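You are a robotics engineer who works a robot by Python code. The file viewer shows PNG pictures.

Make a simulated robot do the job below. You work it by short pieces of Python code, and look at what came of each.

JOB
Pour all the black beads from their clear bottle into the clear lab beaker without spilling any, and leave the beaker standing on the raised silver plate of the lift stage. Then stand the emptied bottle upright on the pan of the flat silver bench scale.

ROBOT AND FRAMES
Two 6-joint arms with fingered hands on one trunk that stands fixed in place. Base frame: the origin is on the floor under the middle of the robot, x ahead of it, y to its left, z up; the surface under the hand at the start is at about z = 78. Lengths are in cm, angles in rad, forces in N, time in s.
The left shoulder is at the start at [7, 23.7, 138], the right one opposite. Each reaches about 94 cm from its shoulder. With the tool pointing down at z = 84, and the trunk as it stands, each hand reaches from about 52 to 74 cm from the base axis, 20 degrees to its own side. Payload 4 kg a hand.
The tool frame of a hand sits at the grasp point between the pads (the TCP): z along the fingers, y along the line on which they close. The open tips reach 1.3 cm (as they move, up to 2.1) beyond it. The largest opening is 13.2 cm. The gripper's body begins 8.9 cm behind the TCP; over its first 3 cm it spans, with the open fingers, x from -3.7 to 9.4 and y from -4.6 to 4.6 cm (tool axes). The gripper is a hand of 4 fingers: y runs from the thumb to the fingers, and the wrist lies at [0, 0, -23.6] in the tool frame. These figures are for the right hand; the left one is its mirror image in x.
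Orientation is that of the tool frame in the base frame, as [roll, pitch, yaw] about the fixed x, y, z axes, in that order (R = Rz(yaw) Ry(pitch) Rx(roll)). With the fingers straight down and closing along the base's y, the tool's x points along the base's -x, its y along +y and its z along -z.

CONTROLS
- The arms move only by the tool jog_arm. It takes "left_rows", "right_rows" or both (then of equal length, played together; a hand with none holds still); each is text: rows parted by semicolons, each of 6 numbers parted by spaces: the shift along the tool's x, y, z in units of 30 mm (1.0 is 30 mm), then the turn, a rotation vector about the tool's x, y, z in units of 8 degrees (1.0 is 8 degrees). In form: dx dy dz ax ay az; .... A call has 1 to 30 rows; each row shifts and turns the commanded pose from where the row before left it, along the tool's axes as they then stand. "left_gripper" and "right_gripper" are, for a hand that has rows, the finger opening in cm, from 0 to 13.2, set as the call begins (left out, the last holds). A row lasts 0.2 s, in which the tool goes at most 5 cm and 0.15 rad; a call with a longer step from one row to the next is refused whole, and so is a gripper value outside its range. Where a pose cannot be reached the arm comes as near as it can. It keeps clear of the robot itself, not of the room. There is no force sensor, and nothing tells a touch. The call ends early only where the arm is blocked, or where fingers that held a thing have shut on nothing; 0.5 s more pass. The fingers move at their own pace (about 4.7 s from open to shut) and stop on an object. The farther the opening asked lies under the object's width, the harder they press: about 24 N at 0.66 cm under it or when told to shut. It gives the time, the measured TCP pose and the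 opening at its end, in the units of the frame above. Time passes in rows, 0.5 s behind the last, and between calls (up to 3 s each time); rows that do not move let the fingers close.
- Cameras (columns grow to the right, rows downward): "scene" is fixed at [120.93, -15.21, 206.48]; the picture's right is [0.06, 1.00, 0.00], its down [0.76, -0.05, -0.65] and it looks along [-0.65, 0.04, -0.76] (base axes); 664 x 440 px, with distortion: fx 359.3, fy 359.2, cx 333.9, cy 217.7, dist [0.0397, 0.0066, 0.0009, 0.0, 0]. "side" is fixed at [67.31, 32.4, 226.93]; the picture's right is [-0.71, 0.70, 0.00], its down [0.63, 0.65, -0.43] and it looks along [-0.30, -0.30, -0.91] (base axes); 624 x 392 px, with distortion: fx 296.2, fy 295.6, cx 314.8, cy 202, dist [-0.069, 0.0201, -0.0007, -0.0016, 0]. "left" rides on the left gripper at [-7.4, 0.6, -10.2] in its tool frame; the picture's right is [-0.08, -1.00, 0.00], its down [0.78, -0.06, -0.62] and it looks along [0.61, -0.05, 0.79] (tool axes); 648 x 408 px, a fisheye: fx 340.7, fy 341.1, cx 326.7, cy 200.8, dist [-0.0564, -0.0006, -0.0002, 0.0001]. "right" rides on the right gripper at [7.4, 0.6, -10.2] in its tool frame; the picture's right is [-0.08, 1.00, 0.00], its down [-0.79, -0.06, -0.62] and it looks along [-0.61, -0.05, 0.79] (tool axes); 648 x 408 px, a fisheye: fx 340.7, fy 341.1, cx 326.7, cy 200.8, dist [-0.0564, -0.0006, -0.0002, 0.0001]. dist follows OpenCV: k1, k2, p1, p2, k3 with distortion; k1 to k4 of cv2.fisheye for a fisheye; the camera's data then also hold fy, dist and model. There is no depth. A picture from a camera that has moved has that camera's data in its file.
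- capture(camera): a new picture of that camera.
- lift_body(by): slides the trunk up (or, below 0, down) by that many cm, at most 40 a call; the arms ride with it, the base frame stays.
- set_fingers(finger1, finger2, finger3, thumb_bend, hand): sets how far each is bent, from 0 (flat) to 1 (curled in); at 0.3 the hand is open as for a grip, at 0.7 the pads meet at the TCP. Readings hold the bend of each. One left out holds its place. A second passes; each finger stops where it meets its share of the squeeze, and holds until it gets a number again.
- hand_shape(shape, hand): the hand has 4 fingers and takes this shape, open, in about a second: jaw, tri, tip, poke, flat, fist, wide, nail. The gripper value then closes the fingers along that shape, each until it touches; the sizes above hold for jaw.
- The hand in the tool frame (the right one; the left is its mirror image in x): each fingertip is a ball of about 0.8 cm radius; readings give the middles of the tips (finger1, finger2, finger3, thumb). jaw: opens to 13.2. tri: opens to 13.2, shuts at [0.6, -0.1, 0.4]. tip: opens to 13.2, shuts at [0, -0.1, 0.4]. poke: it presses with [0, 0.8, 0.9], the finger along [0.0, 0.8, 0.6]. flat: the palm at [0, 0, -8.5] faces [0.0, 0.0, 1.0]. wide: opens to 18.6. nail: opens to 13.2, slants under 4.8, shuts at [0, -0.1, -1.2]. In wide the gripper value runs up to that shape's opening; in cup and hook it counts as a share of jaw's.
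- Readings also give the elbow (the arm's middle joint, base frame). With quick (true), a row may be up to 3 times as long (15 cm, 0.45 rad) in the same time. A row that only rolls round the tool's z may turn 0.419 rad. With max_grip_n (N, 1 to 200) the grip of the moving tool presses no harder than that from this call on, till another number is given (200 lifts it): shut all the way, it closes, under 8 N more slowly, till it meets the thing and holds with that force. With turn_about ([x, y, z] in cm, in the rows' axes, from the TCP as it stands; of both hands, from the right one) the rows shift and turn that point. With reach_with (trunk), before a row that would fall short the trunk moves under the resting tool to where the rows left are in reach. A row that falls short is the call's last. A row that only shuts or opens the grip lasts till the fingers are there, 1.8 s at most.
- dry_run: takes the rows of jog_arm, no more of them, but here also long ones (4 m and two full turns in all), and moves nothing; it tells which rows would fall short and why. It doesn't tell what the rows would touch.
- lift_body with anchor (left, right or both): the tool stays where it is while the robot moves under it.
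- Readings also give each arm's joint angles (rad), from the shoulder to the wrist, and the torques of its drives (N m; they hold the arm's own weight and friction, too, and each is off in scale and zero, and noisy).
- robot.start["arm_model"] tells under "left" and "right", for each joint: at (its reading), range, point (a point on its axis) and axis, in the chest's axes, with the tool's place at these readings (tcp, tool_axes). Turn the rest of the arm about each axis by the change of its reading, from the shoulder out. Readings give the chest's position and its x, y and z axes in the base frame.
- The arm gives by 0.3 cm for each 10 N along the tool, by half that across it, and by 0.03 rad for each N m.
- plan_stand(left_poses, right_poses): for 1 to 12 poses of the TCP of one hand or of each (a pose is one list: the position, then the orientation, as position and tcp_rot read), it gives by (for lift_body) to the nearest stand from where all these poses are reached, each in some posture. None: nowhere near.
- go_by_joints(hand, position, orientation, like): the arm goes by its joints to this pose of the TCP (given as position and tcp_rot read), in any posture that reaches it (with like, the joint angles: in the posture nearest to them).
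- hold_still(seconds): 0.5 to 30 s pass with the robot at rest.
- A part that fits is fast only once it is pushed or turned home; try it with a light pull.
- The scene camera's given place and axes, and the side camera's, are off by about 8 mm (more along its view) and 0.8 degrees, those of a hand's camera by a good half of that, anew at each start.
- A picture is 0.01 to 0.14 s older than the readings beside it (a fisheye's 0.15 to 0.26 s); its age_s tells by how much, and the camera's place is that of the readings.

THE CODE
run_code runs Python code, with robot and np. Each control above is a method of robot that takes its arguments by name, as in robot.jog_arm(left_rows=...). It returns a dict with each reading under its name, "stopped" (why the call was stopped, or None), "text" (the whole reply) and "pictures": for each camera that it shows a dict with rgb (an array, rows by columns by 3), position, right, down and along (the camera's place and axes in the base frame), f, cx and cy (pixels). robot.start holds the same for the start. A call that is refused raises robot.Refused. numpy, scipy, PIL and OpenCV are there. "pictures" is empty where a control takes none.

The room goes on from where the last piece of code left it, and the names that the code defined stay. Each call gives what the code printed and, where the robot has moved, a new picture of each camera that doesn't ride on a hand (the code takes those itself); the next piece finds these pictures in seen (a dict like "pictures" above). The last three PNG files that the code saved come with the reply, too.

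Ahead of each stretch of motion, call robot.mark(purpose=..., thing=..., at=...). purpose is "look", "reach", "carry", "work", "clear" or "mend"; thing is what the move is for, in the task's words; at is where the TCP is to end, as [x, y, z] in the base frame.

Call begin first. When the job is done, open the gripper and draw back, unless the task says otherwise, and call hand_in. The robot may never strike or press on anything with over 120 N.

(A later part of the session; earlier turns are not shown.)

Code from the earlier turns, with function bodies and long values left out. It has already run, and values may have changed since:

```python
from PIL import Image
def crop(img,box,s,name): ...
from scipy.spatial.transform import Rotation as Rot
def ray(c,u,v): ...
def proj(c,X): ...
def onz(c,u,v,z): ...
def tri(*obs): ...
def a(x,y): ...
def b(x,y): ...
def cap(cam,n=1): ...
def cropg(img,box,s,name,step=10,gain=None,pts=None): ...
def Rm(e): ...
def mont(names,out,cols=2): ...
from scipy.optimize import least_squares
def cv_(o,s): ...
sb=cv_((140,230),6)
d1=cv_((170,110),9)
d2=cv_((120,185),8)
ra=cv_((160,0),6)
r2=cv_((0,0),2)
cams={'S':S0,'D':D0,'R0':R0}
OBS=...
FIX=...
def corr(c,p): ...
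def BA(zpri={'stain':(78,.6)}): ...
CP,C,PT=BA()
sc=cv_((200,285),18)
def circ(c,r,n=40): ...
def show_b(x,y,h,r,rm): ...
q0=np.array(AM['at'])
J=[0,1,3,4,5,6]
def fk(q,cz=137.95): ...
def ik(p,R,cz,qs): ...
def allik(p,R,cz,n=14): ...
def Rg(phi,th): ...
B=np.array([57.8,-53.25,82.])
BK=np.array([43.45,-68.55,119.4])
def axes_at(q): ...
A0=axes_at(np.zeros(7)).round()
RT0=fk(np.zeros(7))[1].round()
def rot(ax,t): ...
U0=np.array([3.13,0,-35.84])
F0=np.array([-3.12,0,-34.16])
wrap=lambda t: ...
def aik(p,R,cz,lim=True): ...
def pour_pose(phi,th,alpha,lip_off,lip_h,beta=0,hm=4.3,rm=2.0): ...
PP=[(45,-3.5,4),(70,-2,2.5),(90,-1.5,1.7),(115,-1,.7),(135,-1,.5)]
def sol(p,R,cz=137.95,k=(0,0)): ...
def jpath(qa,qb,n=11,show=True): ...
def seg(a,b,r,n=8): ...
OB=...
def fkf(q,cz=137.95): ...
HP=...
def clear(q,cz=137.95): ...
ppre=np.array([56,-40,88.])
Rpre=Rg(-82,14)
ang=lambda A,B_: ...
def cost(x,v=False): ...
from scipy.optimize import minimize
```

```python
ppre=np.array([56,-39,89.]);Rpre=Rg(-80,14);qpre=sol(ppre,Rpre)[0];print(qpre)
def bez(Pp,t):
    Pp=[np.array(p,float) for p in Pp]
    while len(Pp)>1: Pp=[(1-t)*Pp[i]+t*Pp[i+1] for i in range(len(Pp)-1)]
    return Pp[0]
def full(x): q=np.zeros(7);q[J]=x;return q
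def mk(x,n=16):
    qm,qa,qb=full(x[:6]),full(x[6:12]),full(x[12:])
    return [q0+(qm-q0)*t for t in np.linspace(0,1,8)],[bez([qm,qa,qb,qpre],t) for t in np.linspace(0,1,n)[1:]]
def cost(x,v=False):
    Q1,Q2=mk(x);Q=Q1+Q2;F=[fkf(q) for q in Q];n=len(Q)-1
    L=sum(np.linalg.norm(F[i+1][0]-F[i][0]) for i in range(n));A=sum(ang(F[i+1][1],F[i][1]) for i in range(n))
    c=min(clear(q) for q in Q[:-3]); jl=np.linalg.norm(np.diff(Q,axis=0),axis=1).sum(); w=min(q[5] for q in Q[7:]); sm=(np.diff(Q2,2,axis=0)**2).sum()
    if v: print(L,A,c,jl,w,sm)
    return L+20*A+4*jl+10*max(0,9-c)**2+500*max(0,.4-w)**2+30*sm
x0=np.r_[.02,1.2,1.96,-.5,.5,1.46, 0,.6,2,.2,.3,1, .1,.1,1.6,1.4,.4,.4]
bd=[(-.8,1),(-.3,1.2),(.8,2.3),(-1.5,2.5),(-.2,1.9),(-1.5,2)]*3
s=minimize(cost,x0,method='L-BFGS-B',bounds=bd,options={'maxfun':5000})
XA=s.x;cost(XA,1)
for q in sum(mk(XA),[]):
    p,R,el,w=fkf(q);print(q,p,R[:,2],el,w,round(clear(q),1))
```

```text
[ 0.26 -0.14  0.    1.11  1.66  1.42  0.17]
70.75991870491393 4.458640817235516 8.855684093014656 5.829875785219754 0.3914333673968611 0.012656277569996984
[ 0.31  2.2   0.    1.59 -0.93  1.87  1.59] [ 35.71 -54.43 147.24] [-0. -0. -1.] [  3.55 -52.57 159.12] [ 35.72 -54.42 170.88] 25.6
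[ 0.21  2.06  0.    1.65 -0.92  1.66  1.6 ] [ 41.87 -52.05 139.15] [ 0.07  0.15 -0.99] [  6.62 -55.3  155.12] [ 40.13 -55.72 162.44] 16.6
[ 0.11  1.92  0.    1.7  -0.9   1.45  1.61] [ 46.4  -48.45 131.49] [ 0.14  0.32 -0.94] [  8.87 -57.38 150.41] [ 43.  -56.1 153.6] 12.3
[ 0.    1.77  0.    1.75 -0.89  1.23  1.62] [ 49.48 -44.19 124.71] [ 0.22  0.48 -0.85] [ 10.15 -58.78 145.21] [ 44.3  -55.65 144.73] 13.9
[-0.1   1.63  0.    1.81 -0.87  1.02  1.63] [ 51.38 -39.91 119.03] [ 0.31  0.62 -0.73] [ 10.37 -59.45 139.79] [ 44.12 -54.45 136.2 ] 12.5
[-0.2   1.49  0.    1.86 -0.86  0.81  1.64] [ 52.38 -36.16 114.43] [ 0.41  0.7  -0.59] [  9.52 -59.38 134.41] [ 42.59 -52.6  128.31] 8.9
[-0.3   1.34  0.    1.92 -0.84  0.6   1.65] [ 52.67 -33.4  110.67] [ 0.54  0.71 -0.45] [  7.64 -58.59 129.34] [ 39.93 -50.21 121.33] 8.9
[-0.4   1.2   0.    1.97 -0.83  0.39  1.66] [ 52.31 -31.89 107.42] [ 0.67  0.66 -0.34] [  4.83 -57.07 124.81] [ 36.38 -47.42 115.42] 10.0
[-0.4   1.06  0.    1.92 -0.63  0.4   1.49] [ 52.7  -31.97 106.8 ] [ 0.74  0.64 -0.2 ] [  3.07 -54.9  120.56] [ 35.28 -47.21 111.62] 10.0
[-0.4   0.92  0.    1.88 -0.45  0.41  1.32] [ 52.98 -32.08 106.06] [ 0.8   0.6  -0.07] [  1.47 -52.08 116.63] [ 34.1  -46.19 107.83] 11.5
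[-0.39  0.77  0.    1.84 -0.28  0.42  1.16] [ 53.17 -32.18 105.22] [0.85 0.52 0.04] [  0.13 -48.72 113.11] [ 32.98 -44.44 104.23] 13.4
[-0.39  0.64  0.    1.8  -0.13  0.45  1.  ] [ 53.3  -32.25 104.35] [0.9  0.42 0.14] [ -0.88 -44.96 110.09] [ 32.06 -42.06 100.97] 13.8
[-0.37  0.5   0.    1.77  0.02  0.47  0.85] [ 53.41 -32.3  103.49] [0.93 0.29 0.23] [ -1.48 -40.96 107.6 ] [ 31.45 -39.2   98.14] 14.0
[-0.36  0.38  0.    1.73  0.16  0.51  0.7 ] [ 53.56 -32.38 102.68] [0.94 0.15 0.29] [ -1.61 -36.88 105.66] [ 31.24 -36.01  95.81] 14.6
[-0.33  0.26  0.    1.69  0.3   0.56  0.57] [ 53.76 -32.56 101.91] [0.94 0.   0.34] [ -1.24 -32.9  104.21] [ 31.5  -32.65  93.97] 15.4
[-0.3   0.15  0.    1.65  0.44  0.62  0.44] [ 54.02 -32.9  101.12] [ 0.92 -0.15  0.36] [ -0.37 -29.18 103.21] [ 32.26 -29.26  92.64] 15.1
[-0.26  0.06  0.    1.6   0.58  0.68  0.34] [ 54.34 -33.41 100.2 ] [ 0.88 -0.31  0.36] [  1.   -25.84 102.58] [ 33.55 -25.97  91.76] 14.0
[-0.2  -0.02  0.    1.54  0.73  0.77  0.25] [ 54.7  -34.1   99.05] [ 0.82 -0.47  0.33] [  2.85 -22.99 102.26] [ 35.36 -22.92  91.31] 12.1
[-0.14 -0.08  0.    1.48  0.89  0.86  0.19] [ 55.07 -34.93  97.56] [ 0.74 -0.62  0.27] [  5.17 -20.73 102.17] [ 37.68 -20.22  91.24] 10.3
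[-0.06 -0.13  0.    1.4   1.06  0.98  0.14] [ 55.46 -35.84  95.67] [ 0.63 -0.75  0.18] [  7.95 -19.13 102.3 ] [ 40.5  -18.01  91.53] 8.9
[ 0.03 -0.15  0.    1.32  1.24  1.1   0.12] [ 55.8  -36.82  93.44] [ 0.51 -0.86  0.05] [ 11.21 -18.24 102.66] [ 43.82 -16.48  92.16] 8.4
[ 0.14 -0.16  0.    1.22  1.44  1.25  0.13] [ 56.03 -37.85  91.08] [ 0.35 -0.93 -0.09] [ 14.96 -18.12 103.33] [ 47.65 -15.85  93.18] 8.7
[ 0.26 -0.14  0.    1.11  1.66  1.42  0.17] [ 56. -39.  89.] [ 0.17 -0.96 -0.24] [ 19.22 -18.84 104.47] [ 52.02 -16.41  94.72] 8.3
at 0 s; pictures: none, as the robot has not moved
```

```python
ppre=np.array([55.8,-42,87.]);Rpre=Rg(-78,14);qpre=sol(ppre,Rpre)[0];print(qpre)
def cost2(x):
    Q1,Q2=mk(x); e=min(np.hypot(*fkf(q)[2][:2]) for q in Q2)
    return cost(x)+5*max(0,26-e)**2+10*max(0,11-min(clear(q) for q in Q1))**2
s=minimize(cost2,XA,method='L-BFGS-B',bounds=bd,options={'maxfun':3000})
XA=s.x;cost(XA,1)
for q in sum(mk(XA),[]):
    p,R,el,w=fkf(q);print(q,p,R[:,2],el,w,round(clear(q),1))
qm=full(XA[:6]);pm,Rmid,_,_=fkf(qm)
cmin=min(clear(q0+(qm-q0)*t) for t in np.linspace(0,1,40));print(cmin)
def rep(r):
    print('t',r['time_s'],'stopped',r['stopped'],'p',r['right_position'],'rot',r['right_tcp_rot'],'w',r['right_gripper_width'],'q',r['right_joint angles'],'chest',r.get('chest position'))
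if cmin>9.5:
    robot.mark(purpose='reach',thing='clear bottle of black beads',at=[57.8,-53.2,82])
    r=robot.go_by_joints(hand='right',position=pm.round(2).tolist(),orientation=Rot.from_matrix(Rmid).as_euler('xyz').round(4).tolist(),like=qm.round(3).tolist())
    print(r['text'])
    R1=cap('right');Image.fromarray(R1['rgb']).resize((1296,816)).save('a.png')
```

```text
[ 0.24 -0.08  0.    1.08  1.7   1.35  0.2 ]
80.02283003963093 4.395716008602248 8.983728849330655 5.993037238290123 0.39599584404993204 0.013705100038716849
[ 0.31  2.2   0.    1.59 -0.93  1.87  1.59] [ 35.71 -54.43 147.24] [-0. -0. -1.] [  3.55 -52.57 159.12] [ 35.72 -54.42 170.88] 25.6
[ 0.24  2.06  0.    1.66 -0.95  1.66  1.64] [ 41.78 -52.55 139.83] [ 0.1   0.12 -0.99] [  6.15 -55.3  155.1 ] [ 39.48 -55.4  163.19] 17.3
[ 0.16  1.92  0.    1.72 -0.97  1.45  1.68] [ 46.63 -49.25 132.97] [ 0.19  0.26 -0.95] [  8.18 -57.38 150.49] [ 42.08 -55.44 155.32] 12.9
[ 0.09  1.77  0.    1.79 -0.99  1.24  1.73] [ 50.29 -45.   127.08] [ 0.29  0.41 -0.87] [  9.53 -58.78 145.45] [ 43.52 -54.62 147.58] 14.2
[ 0.01  1.63  0.    1.85 -1.01  1.03  1.77] [ 52.89 -40.34 122.47] [ 0.38  0.54 -0.75] [ 10.15 -59.45 140.15] [ 43.85 -53.06 140.23] 15.6
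[-0.06  1.49  0.    1.91 -1.03  0.82  1.82] [ 54.61 -35.85 119.25] [ 0.48  0.64 -0.6 ] [  9.99 -59.38 134.79] [ 43.2  -50.89 133.49] 12.0
[-0.14  1.34  0.    1.98 -1.04  0.61  1.87] [ 55.64 -32.08 117.35] [ 0.59  0.68 -0.43] [  9.06 -58.59 129.55] [ 41.7  -48.24 127.54] 10.9
[-0.21  1.2   0.    2.04 -1.06  0.4   1.91] [ 56.11 -29.49 116.51] [ 0.7   0.67 -0.25] [  7.41 -57.07 124.63] [ 39.55 -45.26 122.5 ] 12.3
[-0.23  1.14  0.    2.   -0.88  0.4   1.71] [ 56.15 -30.16 115.28] [ 0.71  0.67 -0.19] [  6.64 -56.28 122.8 ] [ 39.25 -46.07 119.8 ] 11.0
[-0.25  1.07  0.    1.94 -0.72  0.41  1.51] [ 56.35 -31.08 113.88] [ 0.74  0.66 -0.12] [  5.79 -55.06 120.44] [ 38.85 -46.72 116.71] 9.6
[-0.26  0.97  0.    1.89 -0.57  0.43  1.33] [ 56.6  -32.06 112.31] [ 0.77  0.63 -0.04] [  4.92 -53.33 117.73] [ 38.34 -47.05 113.27] 9.0
[-0.26  0.87  0.    1.82 -0.44  0.46  1.16] [ 56.85 -32.96 110.66] [0.81 0.59 0.05] [  4.15 -51.07 114.84] [ 37.78 -46.89 109.56] 9.4
[-0.25  0.76  0.    1.75 -0.31  0.5   1.  ] [ 57.09 -33.68 109.01] [0.84 0.52 0.14] [  3.59 -48.28 111.97] [ 37.24 -46.09 105.7 ] 9.9
[-0.24  0.64  0.    1.68 -0.18  0.55  0.85] [ 57.35 -34.2  107.47] [0.87 0.44 0.24] [  3.36 -45.02 109.26] [ 36.85 -44.55 101.86] 10.1
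[-0.21  0.52  0.    1.61 -0.05  0.61  0.72] [ 57.64 -34.58 106.12] [0.88 0.32 0.33] [  3.54 -41.42 106.88] [ 36.72 -42.25  98.22] 10.7
[-0.18  0.4   0.    1.54  0.09  0.68  0.6 ] [ 57.97 -34.96 104.97] [0.89 0.18 0.42] [  4.17 -37.62 104.94] [ 36.96 -39.25  95.01] 11.0
[-0.14  0.29  0.    1.47  0.24  0.75  0.49] [ 58.29 -35.52 103.93] [0.87 0.01 0.49] [  5.26 -33.81 103.51] [ 37.65 -35.7   92.39] 11.8
[-0.1   0.18  0.    1.39  0.41  0.84  0.4 ] [ 58.53 -36.39 102.79] [ 0.83 -0.19  0.52] [  6.77 -30.2  102.6 ] [ 38.83 -31.85  90.53] 12.5
[-0.04  0.09  0.    1.32  0.6   0.93  0.33] [ 58.58 -37.64 101.25] [ 0.77 -0.41  0.5 ] [  8.65 -26.96 102.19] [ 40.49 -28.01  89.48] 11.8
[0.02 0.02 0.   1.26 0.82 1.02 0.27] [ 58.35 -39.16  98.99] [ 0.67 -0.62  0.41] [ 10.82 -24.28 102.21] [ 42.58 -24.51  89.24] 9.0
[ 0.09 -0.04  0.    1.19  1.08  1.13  0.23] [ 57.78 -40.69  95.79] [ 0.54 -0.8   0.26] [ 13.24 -22.3  102.57] [ 45.05 -21.71  89.75] 5.2
[ 0.16 -0.07  0.    1.13  1.37  1.23  0.21] [ 56.88 -41.79  91.67] [ 0.38 -0.92  0.03] [ 15.87 -21.16 103.19] [ 47.88 -19.95  90.92] 4.7
[ 0.24 -0.08  0.    1.08  1.7   1.35  0.2 ] [ 55.8 -42.   87. ] [ 0.2  -0.95 -0.24] [ 18.68 -20.98 104.04] [ 51.03 -19.56  92.72] 5.5
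10.84142117911
time_s: 3.2
left_position: [42.4, 60.07, 147.27]
left_tcp_rot: [3.141, 0.0, 3.14]
left_gripper_width: 13.18
left_shape: jaw
left_bend: [0.3, 0.3, 0.3, 0.3]
left_fingertips: [[-2.19, 7.45, 0.5], [-0.06, 7.39, 0.55], [2.33, 7.41, 0.48], [0.01, -7.61, 0.38]]
left_joint angles: [-0.03, 2.32, 0.0, 1.243, -0.841, 1.765, -1.813]
left_joint torques: [9.35, 21.47, -0.9, -4.62, 0.01, 0.01, 0.06]
left_elbow: [10.71, 49.93, 162.3]
right_position: [56.23, -29.4, 116.54]
right_tcp_rot: [1.83, 0.245, 2.398]
right_gripper_width: 13.16
right_shape: jaw
right_bend: [0.3, 0.3, 0.3, 0.3]
right_fingertips: [[2.34, 7.35, 0.5], [0.04, 7.42, 0.53], [-2.31, 7.31, 0.53], [0.03, -7.49, 0.44]]
right_joint angles: [-0.202, 1.189, 0.0, 2.037, -1.072, 0.405, 1.915]
right_joint torques: [6.82, 15.19, 0.65, 5.48, 0.42, -0.44, -0.2]
right_elbow: [7.63, -56.94, 124.19]
trunk travel left (down, up): [-86.2, 7.8]
chest position: [0.08, 0.01, 137.95]
chest axes: [[1.0, 0.0001, -0.0002], [-0.0001, 1.0, 0.0], [0.0002, 0.0, 1.0]]
at 3 s; pictures: scene, side, a.png
```

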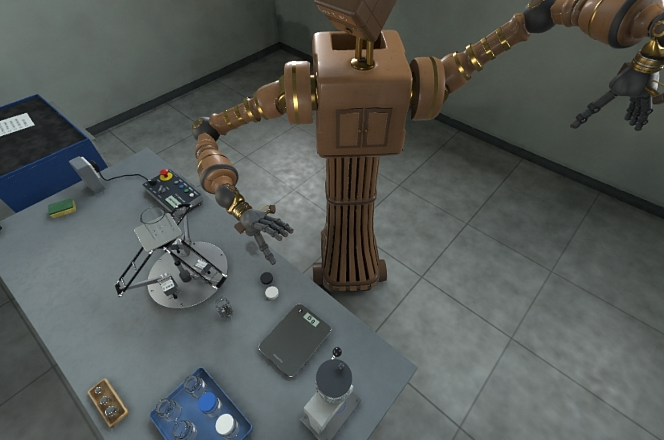

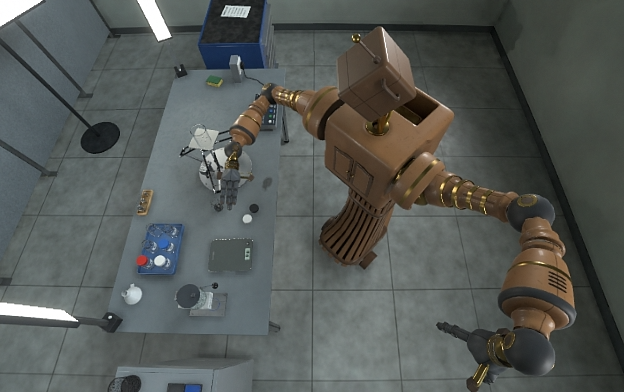

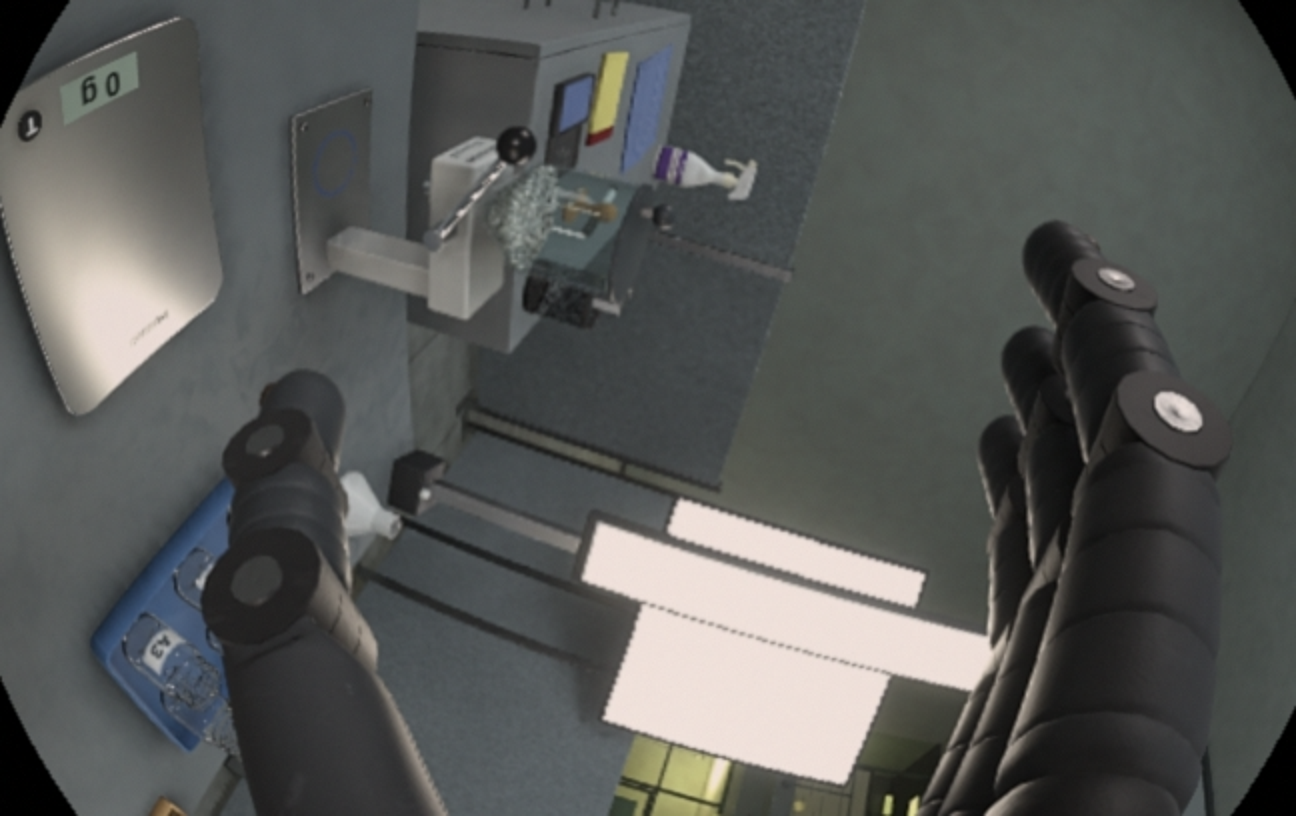

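```python
from scipy.spatial.transform import Slerp
S1,D1=seen['scene'],seen['side']; r1=r
def pose(r): return np.array(r['right_position']),Rm(r['right_tcp_rot'])
def torows(p,R,poses):
    rows=[]
    for p2,R2 in poses:
        rows.append(np.r_[R.T@(p2-p)/3,np.degrees(Rot.from_matrix(R.T@R2).as_rotvec())/8]);p,R=p2,R2
    rows=np.array(rows)
    print('rows',len(rows),'max step %.2f cm %.3f rad'%(np.linalg.norm(rows[:,:3],axis=1).max()*3,np.radians(np.linalg.norm(rows[:,3:],axis=1).max()*8)))
    return '; '.join(' '.join('%.4f'%v for v in x) for x in rows)
def resample(F,n,wr=25,ease=.5):
    ps=np.array([f[0] for f in F]);Rs=Rot.from_matrix([f[1] for f in F])
    ds=np.hypot(np.linalg.norm(np.diff(ps,axis=0),axis=1),wr*np.array([ang(F[i][1],F[i+1][1]) for i in range(len(F)-1)]))+1e-9
    s=np.r_[0,np.cumsum(ds)];s/=s[-1]
    w=np.ones(n); 
    if n>=5: w[0]=w[-1]=ease*.8;w[1]=w[-2]=(1+ease)/2
    t=np.clip(np.cumsum(w)/w.sum(),0,1);sl=Slerp(s,Rs)
    return [(np.array([np.interp(x,s,ps[:,k]) for k in range(3)]),sl(x).as_matrix()) for x in t]
qc=np.array(r['right_joint angles'])
ppre=np.array([55.4,-41.5,86.5]);Rpre=Rg(-79,14);qpre=sol(ppre,Rpre)[0]
def mk2(x,n=16): return [bez([qc,full(x[:6]),full(x[6:]),qpre],t) for t in np.linspace(0,1,n)]
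def cost3(x,v=False):
    Q=mk2(x);F=[fkf(q) for q in Q];n=len(Q)-1
    L=sum(np.linalg.norm(F[i+1][0]-F[i][0]) for i in range(n));A=sum(ang(F[i+1][1],F[i][1]) for i in range(n))
    c=sum(max(0,m-clear(q))**2 for q,m in zip(Q,[8]*13+[7,6,5])); jl=np.linalg.norm(np.diff(Q,axis=0),axis=1).sum(); w=sum(max(0,.4-q[5])**2 for q in Q); sm=(np.diff(Q,2,axis=0)**2).sum()
    e=sum(max(0,25-np.hypot(*f[2][:2]))**2+max(0,89.5-f[3][2])**2 for f in F)
    if v: print(L,A,c,jl,w,sm,e)
    return L+20*A+4*jl+10*c+500*w+30*sm+5*e
s=minimize(cost3,XA[6:],method='L-BFGS-B',options={'maxfun':2500});cost3(s.x,1)
F=[fkf(q)[:2] for q in mk2(s.x,80)]
PS=resample(F,26)
for p,R in PS:
    q,m,ss=sol(p,R);print(p,R[:,2],q,m,round(clear(q),1),fkf(q)[2])
rows=torows(*pose(r),PS)
print(robot.dry_run(right_rows=rows)['text'])
```

```text
33.34716372390204 2.9313228425747204 0.00039363069352240363 4.065079060330554 0 0.014371314099486755 0.005556474500462497
[ 56.35 -29.91 115.7 ] [ 0.71  0.67 -0.22] [-0.21  1.15  0.    2.01 -1.    0.41  1.83] 0.5 11.5 [  7.03 -56.4  123.05]
[ 56.61 -30.74 114.17] [ 0.73  0.66 -0.16] [-0.23  1.08  0.    1.96 -0.88  0.41  1.67] 0.55 10.1 [  6.28 -55.28 120.82]
[ 56.9  -31.78 112.23] [ 0.77  0.64 -0.09] [-0.24  0.98  0.    1.9  -0.72  0.42  1.48] 0.62 9.1 [  5.35 -53.51 117.95]
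[ 57.13 -32.67 110.43] [ 0.8   0.6  -0.01] [-0.25  0.89  0.    1.83 -0.57  0.45  1.31] 0.68 9.1 [  4.57 -51.43 115.23]
[ 57.35 -33.38 108.83] [0.83 0.55 0.08] [-0.24  0.79  0.    1.77 -0.44  0.48  1.15] 0.74 9.9 [  3.99 -49.08 112.69]
[ 57.57 -33.92 107.48] [0.86 0.49 0.16] [-0.23  0.69  0.    1.71 -0.31  0.51  1.01] 0.8 9.7 [  3.67 -46.52 110.4 ]
[ 57.8  -34.31 106.38] [0.88 0.41 0.24] [-0.22  0.6   0.    1.65 -0.19  0.56  0.88] 0.86 10.0 [  3.62 -43.84 108.39]
[ 58.06 -34.6  105.51] [0.89 0.32 0.32] [-0.2   0.51  0.    1.6  -0.07  0.6   0.77] 0.91 10.4 [  3.84 -41.13 106.69]
[ 58.33 -34.85 104.82] [0.89 0.22 0.39] [-0.18  0.43  0.    1.55  0.03  0.65  0.67] 0.83 10.6 [  4.3  -38.46 105.3 ]
[ 58.59 -35.08 104.24] [0.89 0.11 0.44] [-0.15  0.35  0.    1.5   0.14  0.7   0.58] 0.75 11.3 [  4.95 -35.86 104.2 ]
[ 58.83 -35.31 103.73] [0.87 0.   0.49] [-0.13  0.27  0.    1.45  0.24  0.75  0.51] 0.68 11.9 [  5.77 -33.39 103.36]
[ 59.04 -35.56 103.22] [ 0.85 -0.12  0.51] [-0.1   0.21  0.    1.41  0.33  0.8   0.45] 0.61 12.6 [  6.71 -31.06 102.77]
[ 59.19 -35.84 102.66] [ 0.82 -0.23  0.52] [-0.07  0.15  0.    1.37  0.43  0.85  0.39] 0.55 13.4 [  7.74 -28.9  102.39]
[ 59.28 -36.14 102.01] [ 0.78 -0.35  0.52] [-0.04  0.09  0.    1.33  0.52  0.91  0.35] 0.49 13.5 [  8.83 -26.93 102.2 ]
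[ 59.31 -36.46 101.24] [ 0.74 -0.46  0.5 ] [-0.01  0.04  0.    1.29  0.62  0.96  0.31] 0.44 12.8 [  9.94 -25.17 102.15]
[ 59.27 -36.8  100.33] [ 0.69 -0.56  0.46] [ 0.02 -0.    0.    1.26  0.72  1.01  0.28] 0.4 12.0 [ 11.05 -23.64 102.23]
[ 59.15 -37.16  99.27] [ 0.64 -0.65  0.41] [ 0.06 -0.04  0.    1.23  0.82  1.06  0.25] 0.36 10.6 [ 12.14 -22.34 102.39]
[ 58.96 -37.54  98.06] [ 0.59 -0.73  0.35] [ 0.08 -0.07  0.    1.2   0.92  1.11  0.24] 0.34 9.3 [ 13.19 -21.29 102.61]
[ 58.69 -37.95  96.71] [ 0.53 -0.8   0.27] [ 0.11 -0.09  0.    1.17  1.02  1.15  0.22] 0.31 8.2 [ 14.19 -20.49 102.86]
[ 58.34 -38.39  95.23] [ 0.48 -0.86  0.2 ] [ 0.14 -0.1   0.    1.15  1.12  1.19  0.21] 0.3 7.4 [ 15.13 -19.93 103.12]
[ 57.92 -38.87  93.65] [ 0.42 -0.9   0.11] [ 0.17 -0.11  0.    1.12  1.23  1.23  0.21] 0.29 7.0 [ 16.   -19.61 103.37]
[ 57.42 -39.4   91.98] [ 0.37 -0.93  0.03] [ 0.19 -0.12  0.    1.1   1.33  1.27  0.21] 0.29 7.1 [ 16.81 -19.52 103.6 ]
[ 56.85 -39.99  90.26] [ 0.31 -0.95 -0.06] [ 0.21 -0.11  0.    1.09  1.44  1.3   0.21] 0.29 6.8 [ 17.54 -19.65 103.8 ]
[ 56.22 -40.65  88.52] [ 0.25 -0.96 -0.14] [ 0.23 -0.1   0.    1.07  1.56  1.34  0.22] 0.3 6.3 [ 18.22 -19.99 103.98]
[ 55.69 -41.19  87.2 ] [ 0.21 -0.96 -0.21] [ 0.24 -0.09  0.    1.06  1.64  1.36  0.22] 0.31 6.2 [ 18.68 -20.38 104.09]
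[ 55.4 -41.5  86.5] [ 0.19 -0.95 -0.24] [ 0.25 -0.08  0.    1.05  1.69  1.37  0.23] 0.32 6.3 [ 18.9  -20.64 104.15]
rows 26 max step 2.22 cm 0.133 rad
every row is in reach
right fingertips at the last pose, as now bent (base frame): [[48.1, -44.1, 88.6], [48.0, -43.5, 86.4], [47.8, -43.0, 84.2], [62.6, -40.6, 86.3]]
at 3 s; pictures: scene, side
```

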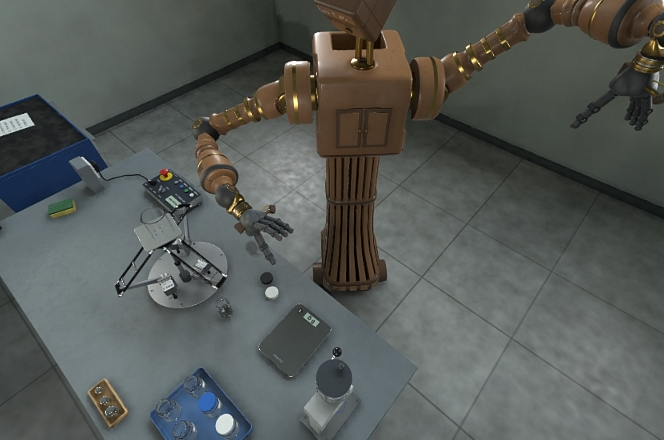

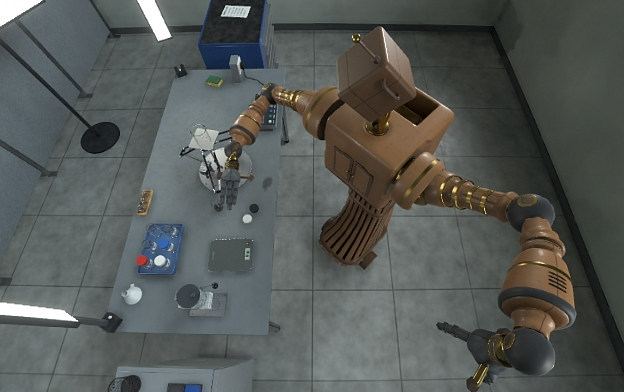

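```python
robot.mark(purpose='reach',thing='clear bottle of black beads',at=[57.8,-53.2,82])
r=robot.jog_arm(right_rows=rows,right_gripper=9.0);rep(r);print(r['right_fingertips'])
r2_=r
R2=cap('right',4);Image.fromarray(R2['rgb']).resize((1296,816),Image.BICUBIC).save('a.png')
```

```text
t 8.9 stopped None p [55.18, -41.52, 86.32] rot [3.135, -1.329, -1.372] w 8.85 q [0.243, -0.084, 0.0, 1.063, 1.686, 1.368, 0.223] chest [0.09, 0.03, 137.95]
[[2.34, 5.31, 0.53], [-0.01, 5.26, 0.55], [-2.31, 5.26, 0.52], [0.05, -5.53, 0.39]]
right noise 1.0769020069351478
at 9 s; pictures: scene, side, a.png
```

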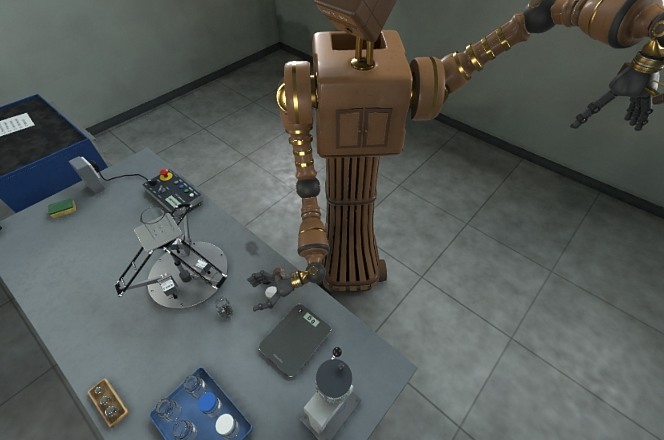

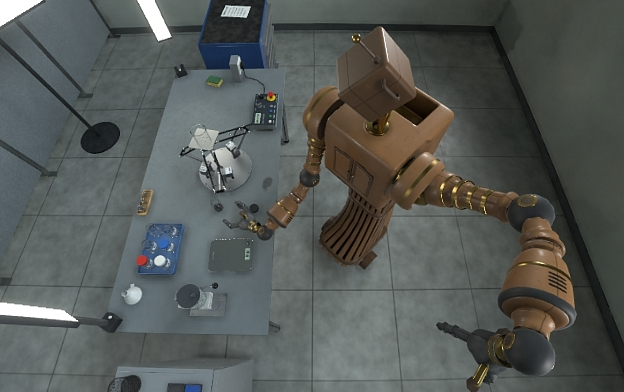

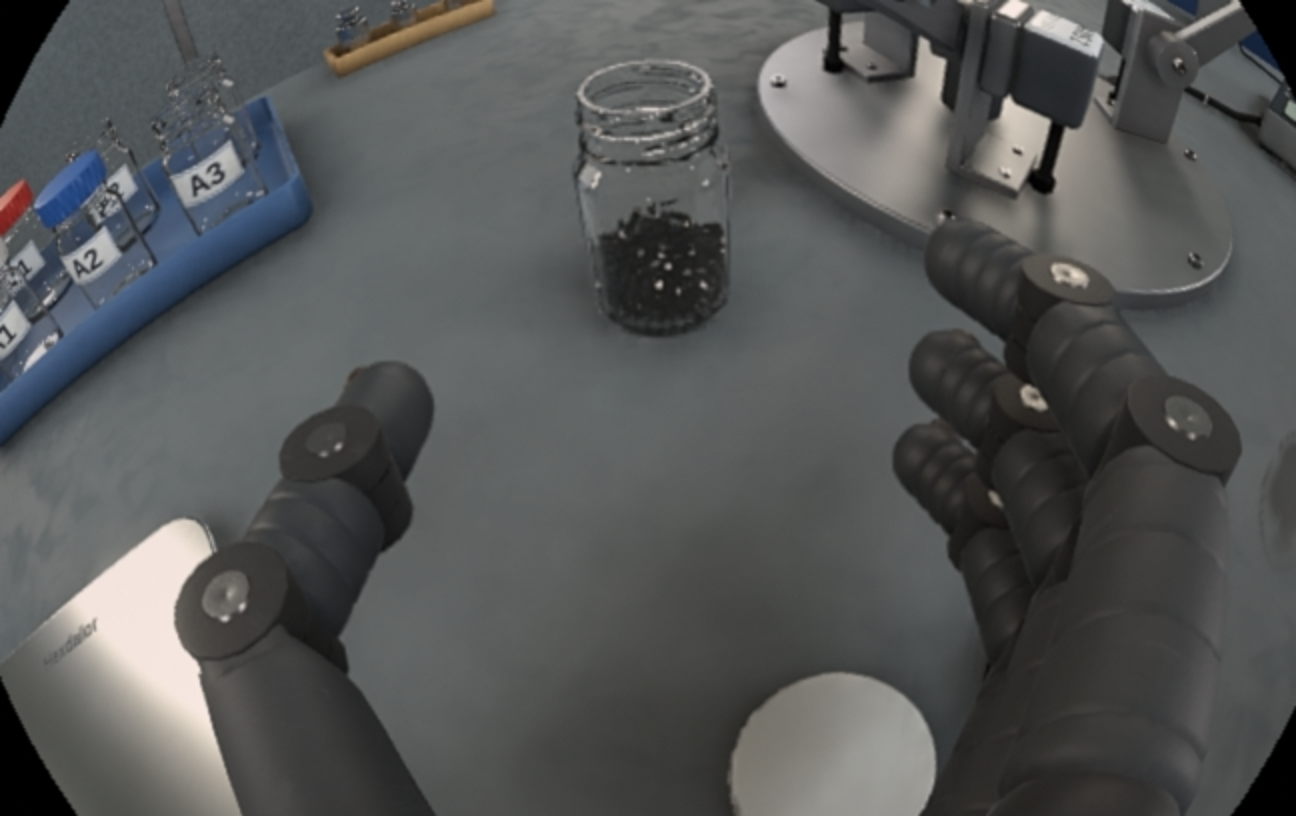

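```python
S2,D2=seen['scene'],seen['side']
cams['R1']=R1;cams['R2']=R2
for k in ('R1','R2'):
    c=corr(cams[k],CP['R']);print(k,{n:(proj(c,PT[n])[0]*2+1).round() .tolist() for n in PT})
cropg(R2['rgb'],(270,20,385,180),7,'a.png',gain=1)
p,R=pose(r2_);tips2=p+np.array(r2_['right_fingertips'])@R.T
p,R=pose(r1);tips1=p+np.array(r1['right_fingertips'])@R.T
cropg(S2['rgb'],(240,255,330,320),8,'/tmp/1.bmp',pts=proj(C['S'],tips2))
cropg(D2['rgb'],(210,190,300,255),8,'/tmp/2.bmp',pts=proj(C['D'],tips2))
cropg(S1['rgb'],(220,200,310,265),8,'/tmp/3.bmp',pts=proj(C['S'],tips1))
cropg(D1['rgb'],(190,155,280,220),8,'/tmp/4.bmp',pts=proj(C['D'],tips1))
mont([f'/tmp/{i}.bmp' for i in (1,2,3,4)],'b.png')
```

```text
R1 {'bcap': [-239.0, 327.0], 'wcap': [-155.0, 302.0], 'btn': [17.0, 134.0], 'lcd': [87.0, 92.0], 'blue': [257.0, 619.0], 'white': [307.0, 548.0], 'red': [329.0, 603.0], 'label': [-181.0, 862.0], 'scr1': [-307.0, 695.0], 'scr2': [-269.0, 871.0], 'scr3': [-82.0, 833.0], 'scr4': [-152.0, 983.0], 'stain': [-373.0, 435.0], 'p1': [213.0, 1278.0], 'p2': [136.0, 1301.0], 'p3': [161.0, 1223.0], 'p4': [249.0, 1202.0], 'rim': [409.0, 1342.0]}
R2 {'bcap': [1070.0, 676.0], 'wcap': [832.0, 766.0], 'btn': [394.0, 1071.0], 'lcd': [268.0, 1099.0], 'blue': [67.0, 182.0], 'white': [-25.0, 266.0], 'red': [2.0, 205.0], 'label': [1057.0, 40.0], 'scr1': [1194.0, 260.0], 'scr2': [1188.0, 152.0], 'scr3': [776.0, 81.0], 'scr4': [1046.0, 51.0], 'stain': [1309.0, 488.0], 'p1': [976.0, -321.0], 'p2': [1142.0, -299.0], 'p3': [1003.0, -389.0], 'p4': [819.0, -374.0], 'rim': [951.0, -463.0]}
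at 9 s; pictures: a.png, b.png
```

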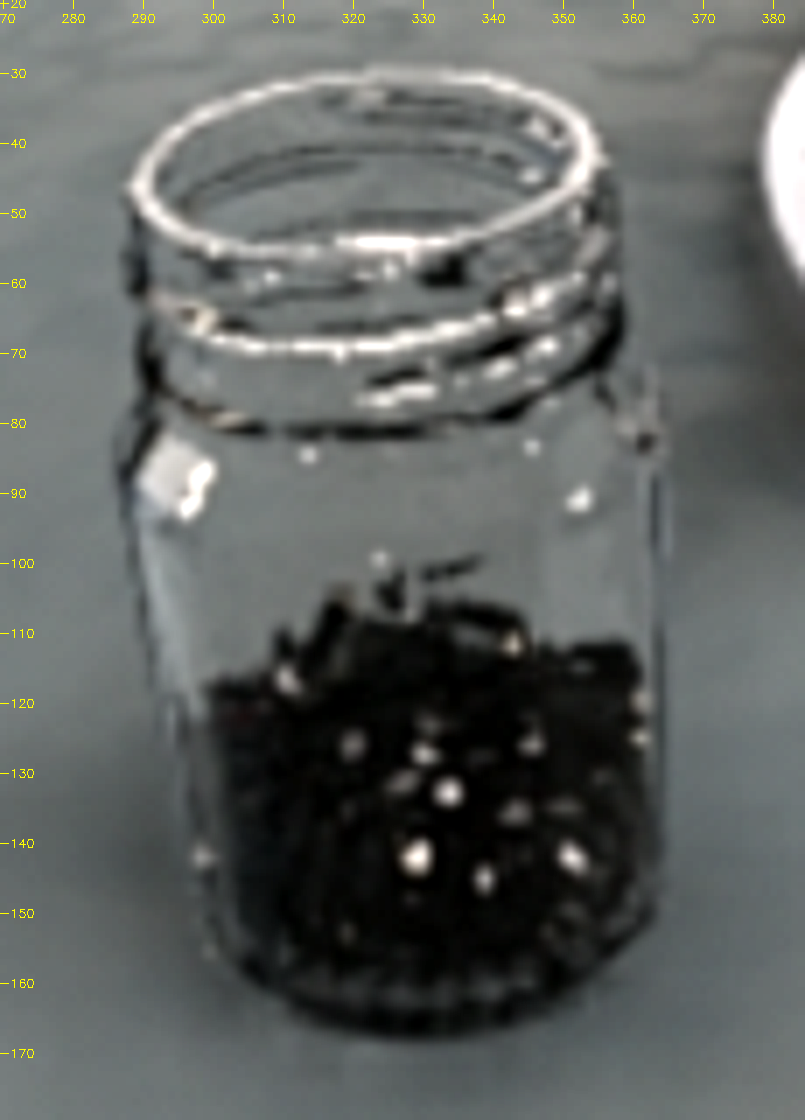

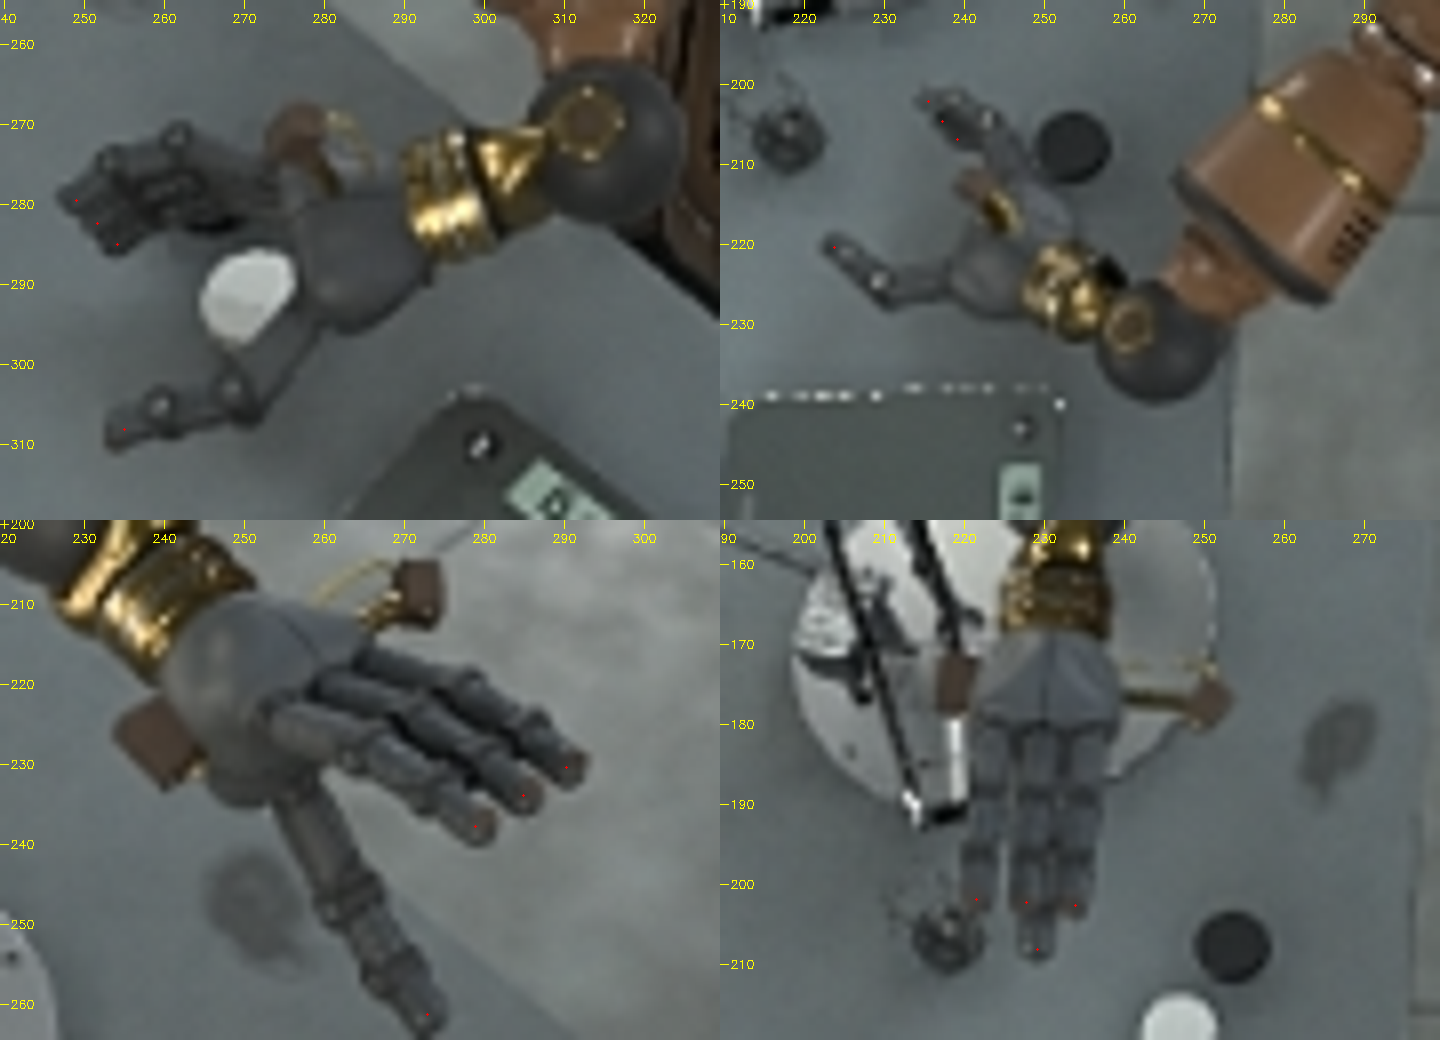

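```python
OBS['btn']['R1']=r2(30,126);OBS['lcd']['R1']=r2(99,87)
for n,uv in dict(wcap=(833,768),blue=(68,183),label=(1060,32),scr1=(1195,259),scr2=(1190,154),scr3=(778,80)).items():
    if n!='label': OBS[n]['R2']=r2(*uv)
OBS['scr5']={'R0':ra(935,335),'R2':r2(948,217)}
OBS['knob']={'S':sb(1183,731),'D':d2(760,805),'R1':r2(516,146)}
OBS['logo']={'S':sb(828,770),'D':d2(745,566),'R1':r2(150,327),'R2':r2(70,642)}
CP,C,PT=BA({'stain':(78,1)})
for n in PT: print(n,PT[n].round(2),{k:(proj(C[k],PT[n])[0]-uv).round(1).tolist() for k,uv in OBS[n].items() if k[0]=='R'})
p,R=pose(r1)
for nm,u,v in [('box',(239,227.3),(219,175)),('cam',(272,208.5),(250.5,177))]:
    X,e=tri((C['S'],*u),(C['D'],*v));print(nm,R.T@(X-p),e)
rc=cv_((270,20),7)
mouth=[rc(*x) for x in [(137,190),(175,135),(250,97),(390,75),(490,83),(560,112),(592,160),(560,200),(490,228),(380,243),(280,252),(215,247),(160,222)]]
bott=[rc(*x) for x in [(215,950),(260,995),(330,1028),(410,1040),(500,1028),(580,990),(655,925)]]
def dcirc(c,cen,r,uv):
    Pp=proj(c,circ(cen,r,720)); uv=np.array(uv); d=np.linalg.norm(Pp[None]-uv[:,None],axis=2); i=d.argmin(1)
    t=Pp[(i+1)%720]-Pp[i-1];t/=np.linalg.norm(t,axis=1)[:,None]; e=uv-Pp[i]; return t[:,0]*e[:,1]-t[:,1]*e[:,0]
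def f(x):
    M=[x[0],x[1],x[2]]
    return np.r_[dcirc(C['R2'],M,x[3],mouth),dcirc(C['R2'],[x[0],x[1],x[4]],x[5],bott),2*(proj(C['S'],M)[0]-sc(385,325)),2*(proj(C['D'],M)[0]-d1(405,828)),proj(C['R0'],M)[0]-ra(1088,665)]
s=least_squares(f,[57.8,-53.2,86.3,2,78,2.5],diff_step=1e-4);print(s.x,s.fun.round(1));BT=s.x
M=np.r_[circ([*BT[:2],BT[4]],BT[5]),circ(BT[:3],BT[3]),circ([*BT[:2],84],2.65),circ([*BT[:2],84.7],2.3)]
cropg(R2['rgb'],(270,20,385,180),7,'a.png',gain=1,pts=proj(C['R2'],M))
```

```text
rms 0.710109094368602 max 1.9951162418854147
S [-0.14  1.07  1.18  0.   -0.01 -0.  ]
D [0.11 0.24 0.04 0.01 0.   0.01]
R [-0.11 -0.41 -0.3   0.    0.   -0.01]
bcap [ 43.51 -38.92  79.64] {'R0': [-0.1, 0.4]}
wcap [ 50.36 -36.18  80.03] {'R0': [0.5, 0.3], 'R2': [0.1, -0.4]}
btn [ 59.05 -24.99  80.72] {'R0': [0.4, 1.1], 'R1': [-0.7, 0.6]}
lcd [ 62.75 -20.93  80.54] {'R0': [-0.1, 0.9], 'R1': [-0.4, 0.2]}
blue [ 89.82 -51.85  87.73] {'R0': [0.2, -0.8], 'R2': [-0.0, -0.3]}
white [ 95.95 -45.76  87.86] {'R0': [-0.1, -0.1]}
red [102.25 -51.97  88.26] {'R0': [0.3, -0.4]}
label [ 40.7  -62.74  87.64] {'R0': [-0.7, 0.2]}
scr1 [ 31.68 -58.2   80.46] {'R2': [-0.3, -0.0]}
scr2 [ 25.18 -70.74  80.56] {'R2': [-0.5, -0.1]}
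scr3 [ 53.59 -69.74  80.33] {'R2': [-0.2, 0.2]}
scr4 [ 32.74 -83.09  80.66] {'R0': [0.7, -0.3]}
stain [ 27.71 -46.4   78.76] {}
p1 [ 40.67 -79.08 110.17] {'R0': [0.7, -0.3]}
p2 [ 33.79 -69.05 110.33] {'R0': [0.2, 0.1]}
p3 [ 43.61 -62.21 110.09] {'R0': [0.0, -0.3]}
p4 [ 50.58 -72.1  110.06] {'R0': [1.0, -0.2]}
rim [ 43.27 -68.52 119.51] {'R0': [0.1, -0.1]}
scr5 [ 45.77 -57.93  80.11] {'R0': [0.2, -0.4], 'R2': [-0.1, -0.1]}
knob [ 82.2  -12.89 100.17] {'R1': [-0.1, -0.6]}
logo [ 75.95 -32.56  80.38] {'R1': [-0.8, 0.7], 'R2': [-0.5, 0.3]}
box [ -4.72   0.24 -12.12] [0.07, 0.07]
cam [  8.24   1.29 -12.04] [0.19, 0.19]
[ 57.39 -53.    86.22   3.04  78.86   2.61] [  3.6   8.4  10.4  10.6   9.8   7.1   1.6  -5.1 -10.9 -13.2 -12.1  -8.6  -2.    0.1   0.1   0.3   0.4  -0.   -0.9   0.    0.6   1.1  -0.    0.3  -0.1  -1.7]
at 9 s; pictures: a.png
```

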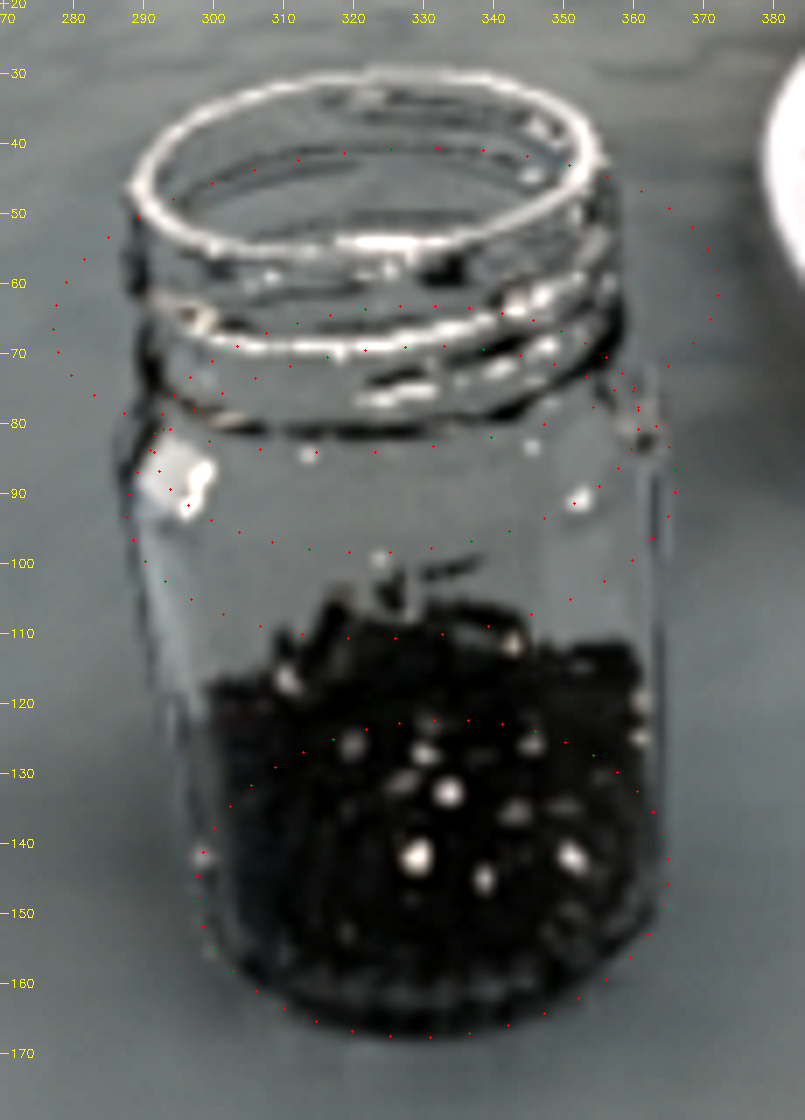

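```python
print((proj(C['R2'],tips2)*2+1),(proj(R2,tips2)*2+1))
FIX+=[('S',tips2[0],(248.8,279.6)),('S',tips2[2],(253.7,284.7)),('S',tips2[3],(254.5,308.6)),('D',tips2[3],(223.8,220.2)),('D',tips2[0],(235.7,202.2)),
('S',tips1[0],(290.3,230.4)),('S',tips1[1],(284.7,233.9)),('S',tips1[2],(278.9,237.6)),('S',tips1[3],(272.7,261.3)),
('D',tips1[0],(233.8,202.5)),('D',tips1[1],(227.7,202.2)),('D',tips1[2],(221.4,201.8)),('D',tips1[3],(228.9,207.8))]
FIX+=[('R2',tips2[0],r2(968,262)),('R2',tips2[1],r2(946,367)),('R2',tips2[2],r2(925,457)),('R2',tips2[3],r2(393,401))]
CP,C,PT=BA({'stain':(78,1)})
for n in PT: print(n,PT[n].round(2),end='; ')
def f(x):
    M=[x[0],x[1],x[2]]
    return np.r_[dcirc(C['R2'],M,x[3],mouth),dcirc(C['R2'],[x[0],x[1],x[4]],x[5],bott),1*(proj(C['S'],M)[0]-sc(380,310)),1*(proj(C['D'],M)[0]-d1(402,825)),
     2*dcirc(C['R0'],M,x[3],[(341,119),(333,114),(348.5,115)]),2*(proj(C['D'],[x[0],x[1],x[4]+1.3])[0]-d1(437,877))]
s=least_squares(f,[57.5,-53.,87.5,2.1,78.6,2.5],diff_step=1e-4);print(s.x,s.fun.round(1));BT=s.x
M=np.r_[circ([*BT[:2],BT[4]],BT[5]),circ(BT[:3],BT[3]),circ([*BT[:2],84.6],2.6),circ([*BT[:2],85.6],2.2)]
cropg(R2['rgb'],(270,20,385,180),7,'a.png',gain=1,pts=proj(C['R2'],M))
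```

```text
[[931.39 277.85]
 [912.3  379.25]
 [896.07 462.82]
 [391.85 411.35]] [[932.79 249.88]
 [915.02 355.36]
 [899.56 442.79]
 [384.61 391.66]]
rms 0.7366212690640865 max 2.006206387082281
S [-0.19  0.58  0.91 -0.   -0.01 -0.  ]
D [ 0.33  0.05 -0.03  0.01 -0.    0.01]
R [-0.47 -0.28  0.08  0.    0.01 -0.  ]
bcap [ 43.81 -39.05  79.28]; wcap [ 50.75 -36.25  79.64]; btn [ 59.41 -25.08  80.47]; lcd [ 63.11 -21.02  80.29]; blue [ 90.19 -52.07  87.39]; white [ 96.34 -45.98  87.55]; red [102.72 -52.24  87.86]; label [ 40.98 -62.94  87.31]; scr1 [ 31.87 -58.4   79.99]; scr2 [ 25.36 -70.95  80.11]; scr3 [ 53.89 -70.02  79.9 ]; scr4 [ 33.   -83.36  80.18]; stain [ 28.   -46.55  78.36]; p1 [ 40.9  -79.27 109.99]; p2 [ 34.03 -69.24 110.15]; p3 [ 43.84 -62.41 109.91]; p4 [ 50.79 -72.31 109.89]; rim [ 43.46 -68.71 119.4 ]; scr5 [ 46.06 -58.11  79.68]; knob [ 82.49 -12.98  99.96]; logo [ 76.33 -32.68  80.08]; [ 57.82 -53.15  87.17   1.99  78.41   2.59] [ 0.9 -0.1  0.1 -0.   0.  -0.4  0.3  0.1 -0.5 -1.4 -0.2  0.7  0.7 -0.4 -0.3 -0.   0.2  0.1 -0.5  0.9 -0.2  0.  -0.6 -0.3 -0.6 -0.4 -1.1 -0.5 -0.5]
at 9 s; pictures: a.png
```

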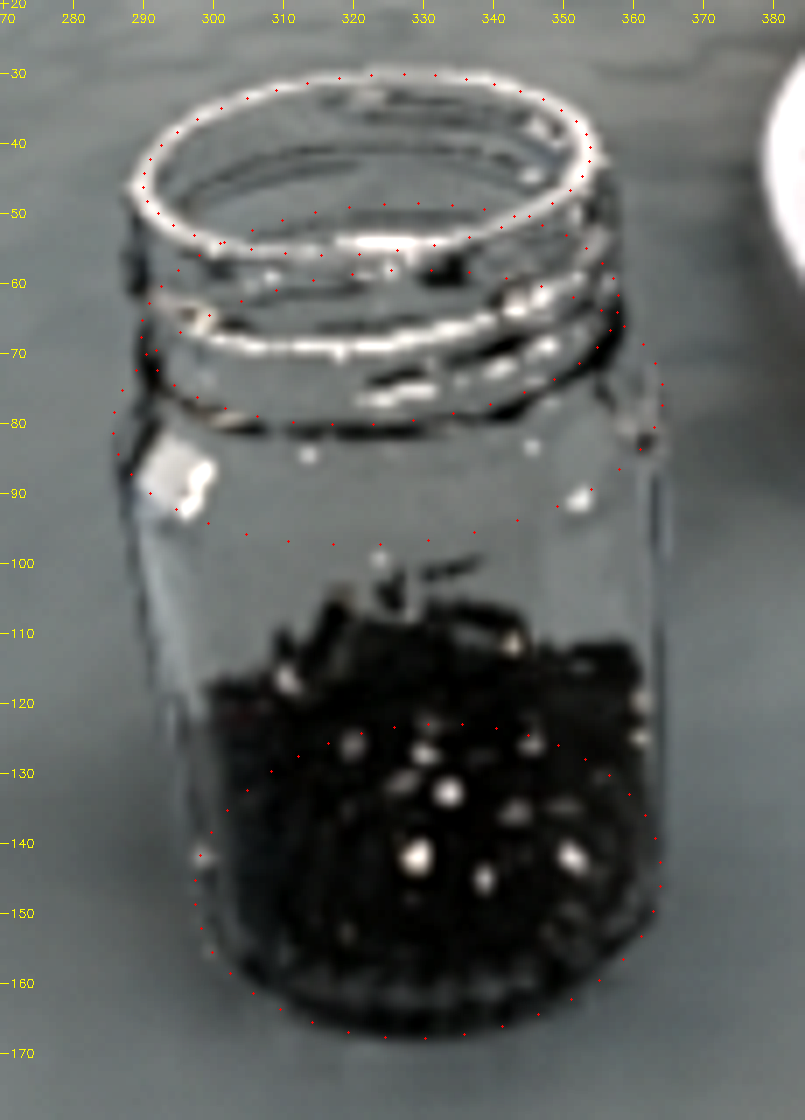

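```python
def line(pa,Ra,pb,Rb,n=20):
    sl=Slerp([0,1],Rot.from_matrix([Ra,Rb]));return [(pa+(np.array(pb)-pa)*t,sl(t).as_matrix()) for t in np.linspace(0,1,n)]
RG_=Rg(-82,14);pg=np.array([57.75,-53.15,82.05])-.3*RG_[:,2]+.1*RG_[:,1];print(pg,sol(pg,RG_))
PS=resample(line(*pose(r),pg,RG_),8)
rows=torows(*pose(r),PS)
robot.mark(purpose='reach',thing='clear bottle of black beads',at=pg.round(1).tolist())
r=robot.jog_arm(right_rows=rows);rep(r);print(r['right_fingertips'])
r3=r
R3=cap('right',4);c3=corr(R3,CP['R'])
M=np.r_[circ([*BT[:2],BT[4]],BT[5]),circ(BT[:3],BT[3])]
p,R=pose(r);print(R,ang(R,RG_))
cropg(R3['rgb'],(0,0,648,408),2,'a.png',step=50,pts=proj(c3,np.r_[M,p+np.array(r['right_fingertips'])@R.T]))
cropg(seen['scene']['rgb'],(190,255,310,340),9,'b.png')
```

```text
[ 57.61 -52.88  82.12] (array([0.5 , 0.1 , 0.  , 0.52, 1.76, 1.24, 0.5 ]), 0.48, 0.1)
rows 8 max step 1.96 cm 0.008 rad
t 10.9 stopped None p [57.48, -52.95, 82.18] rot [3.137, -1.33, -1.425] w 8.85 q [0.494, 0.099, 0.0, 0.536, 1.765, 1.244, 0.49] chest [0.1, 0.02, 137.95]
[[2.34, 5.31, 0.53], [-0.01, 5.26, 0.55], [-2.31, 5.26, 0.52], [0.05, -5.53, 0.39]]
right noise 1.8067968064199647
[[ 0.03 -0.99  0.14]
 [-0.24 -0.14 -0.96]
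 [ 0.97  0.   -0.24]] 0.00409242348308063
at 11 s; pictures: scene, side, a.png, b.png
```

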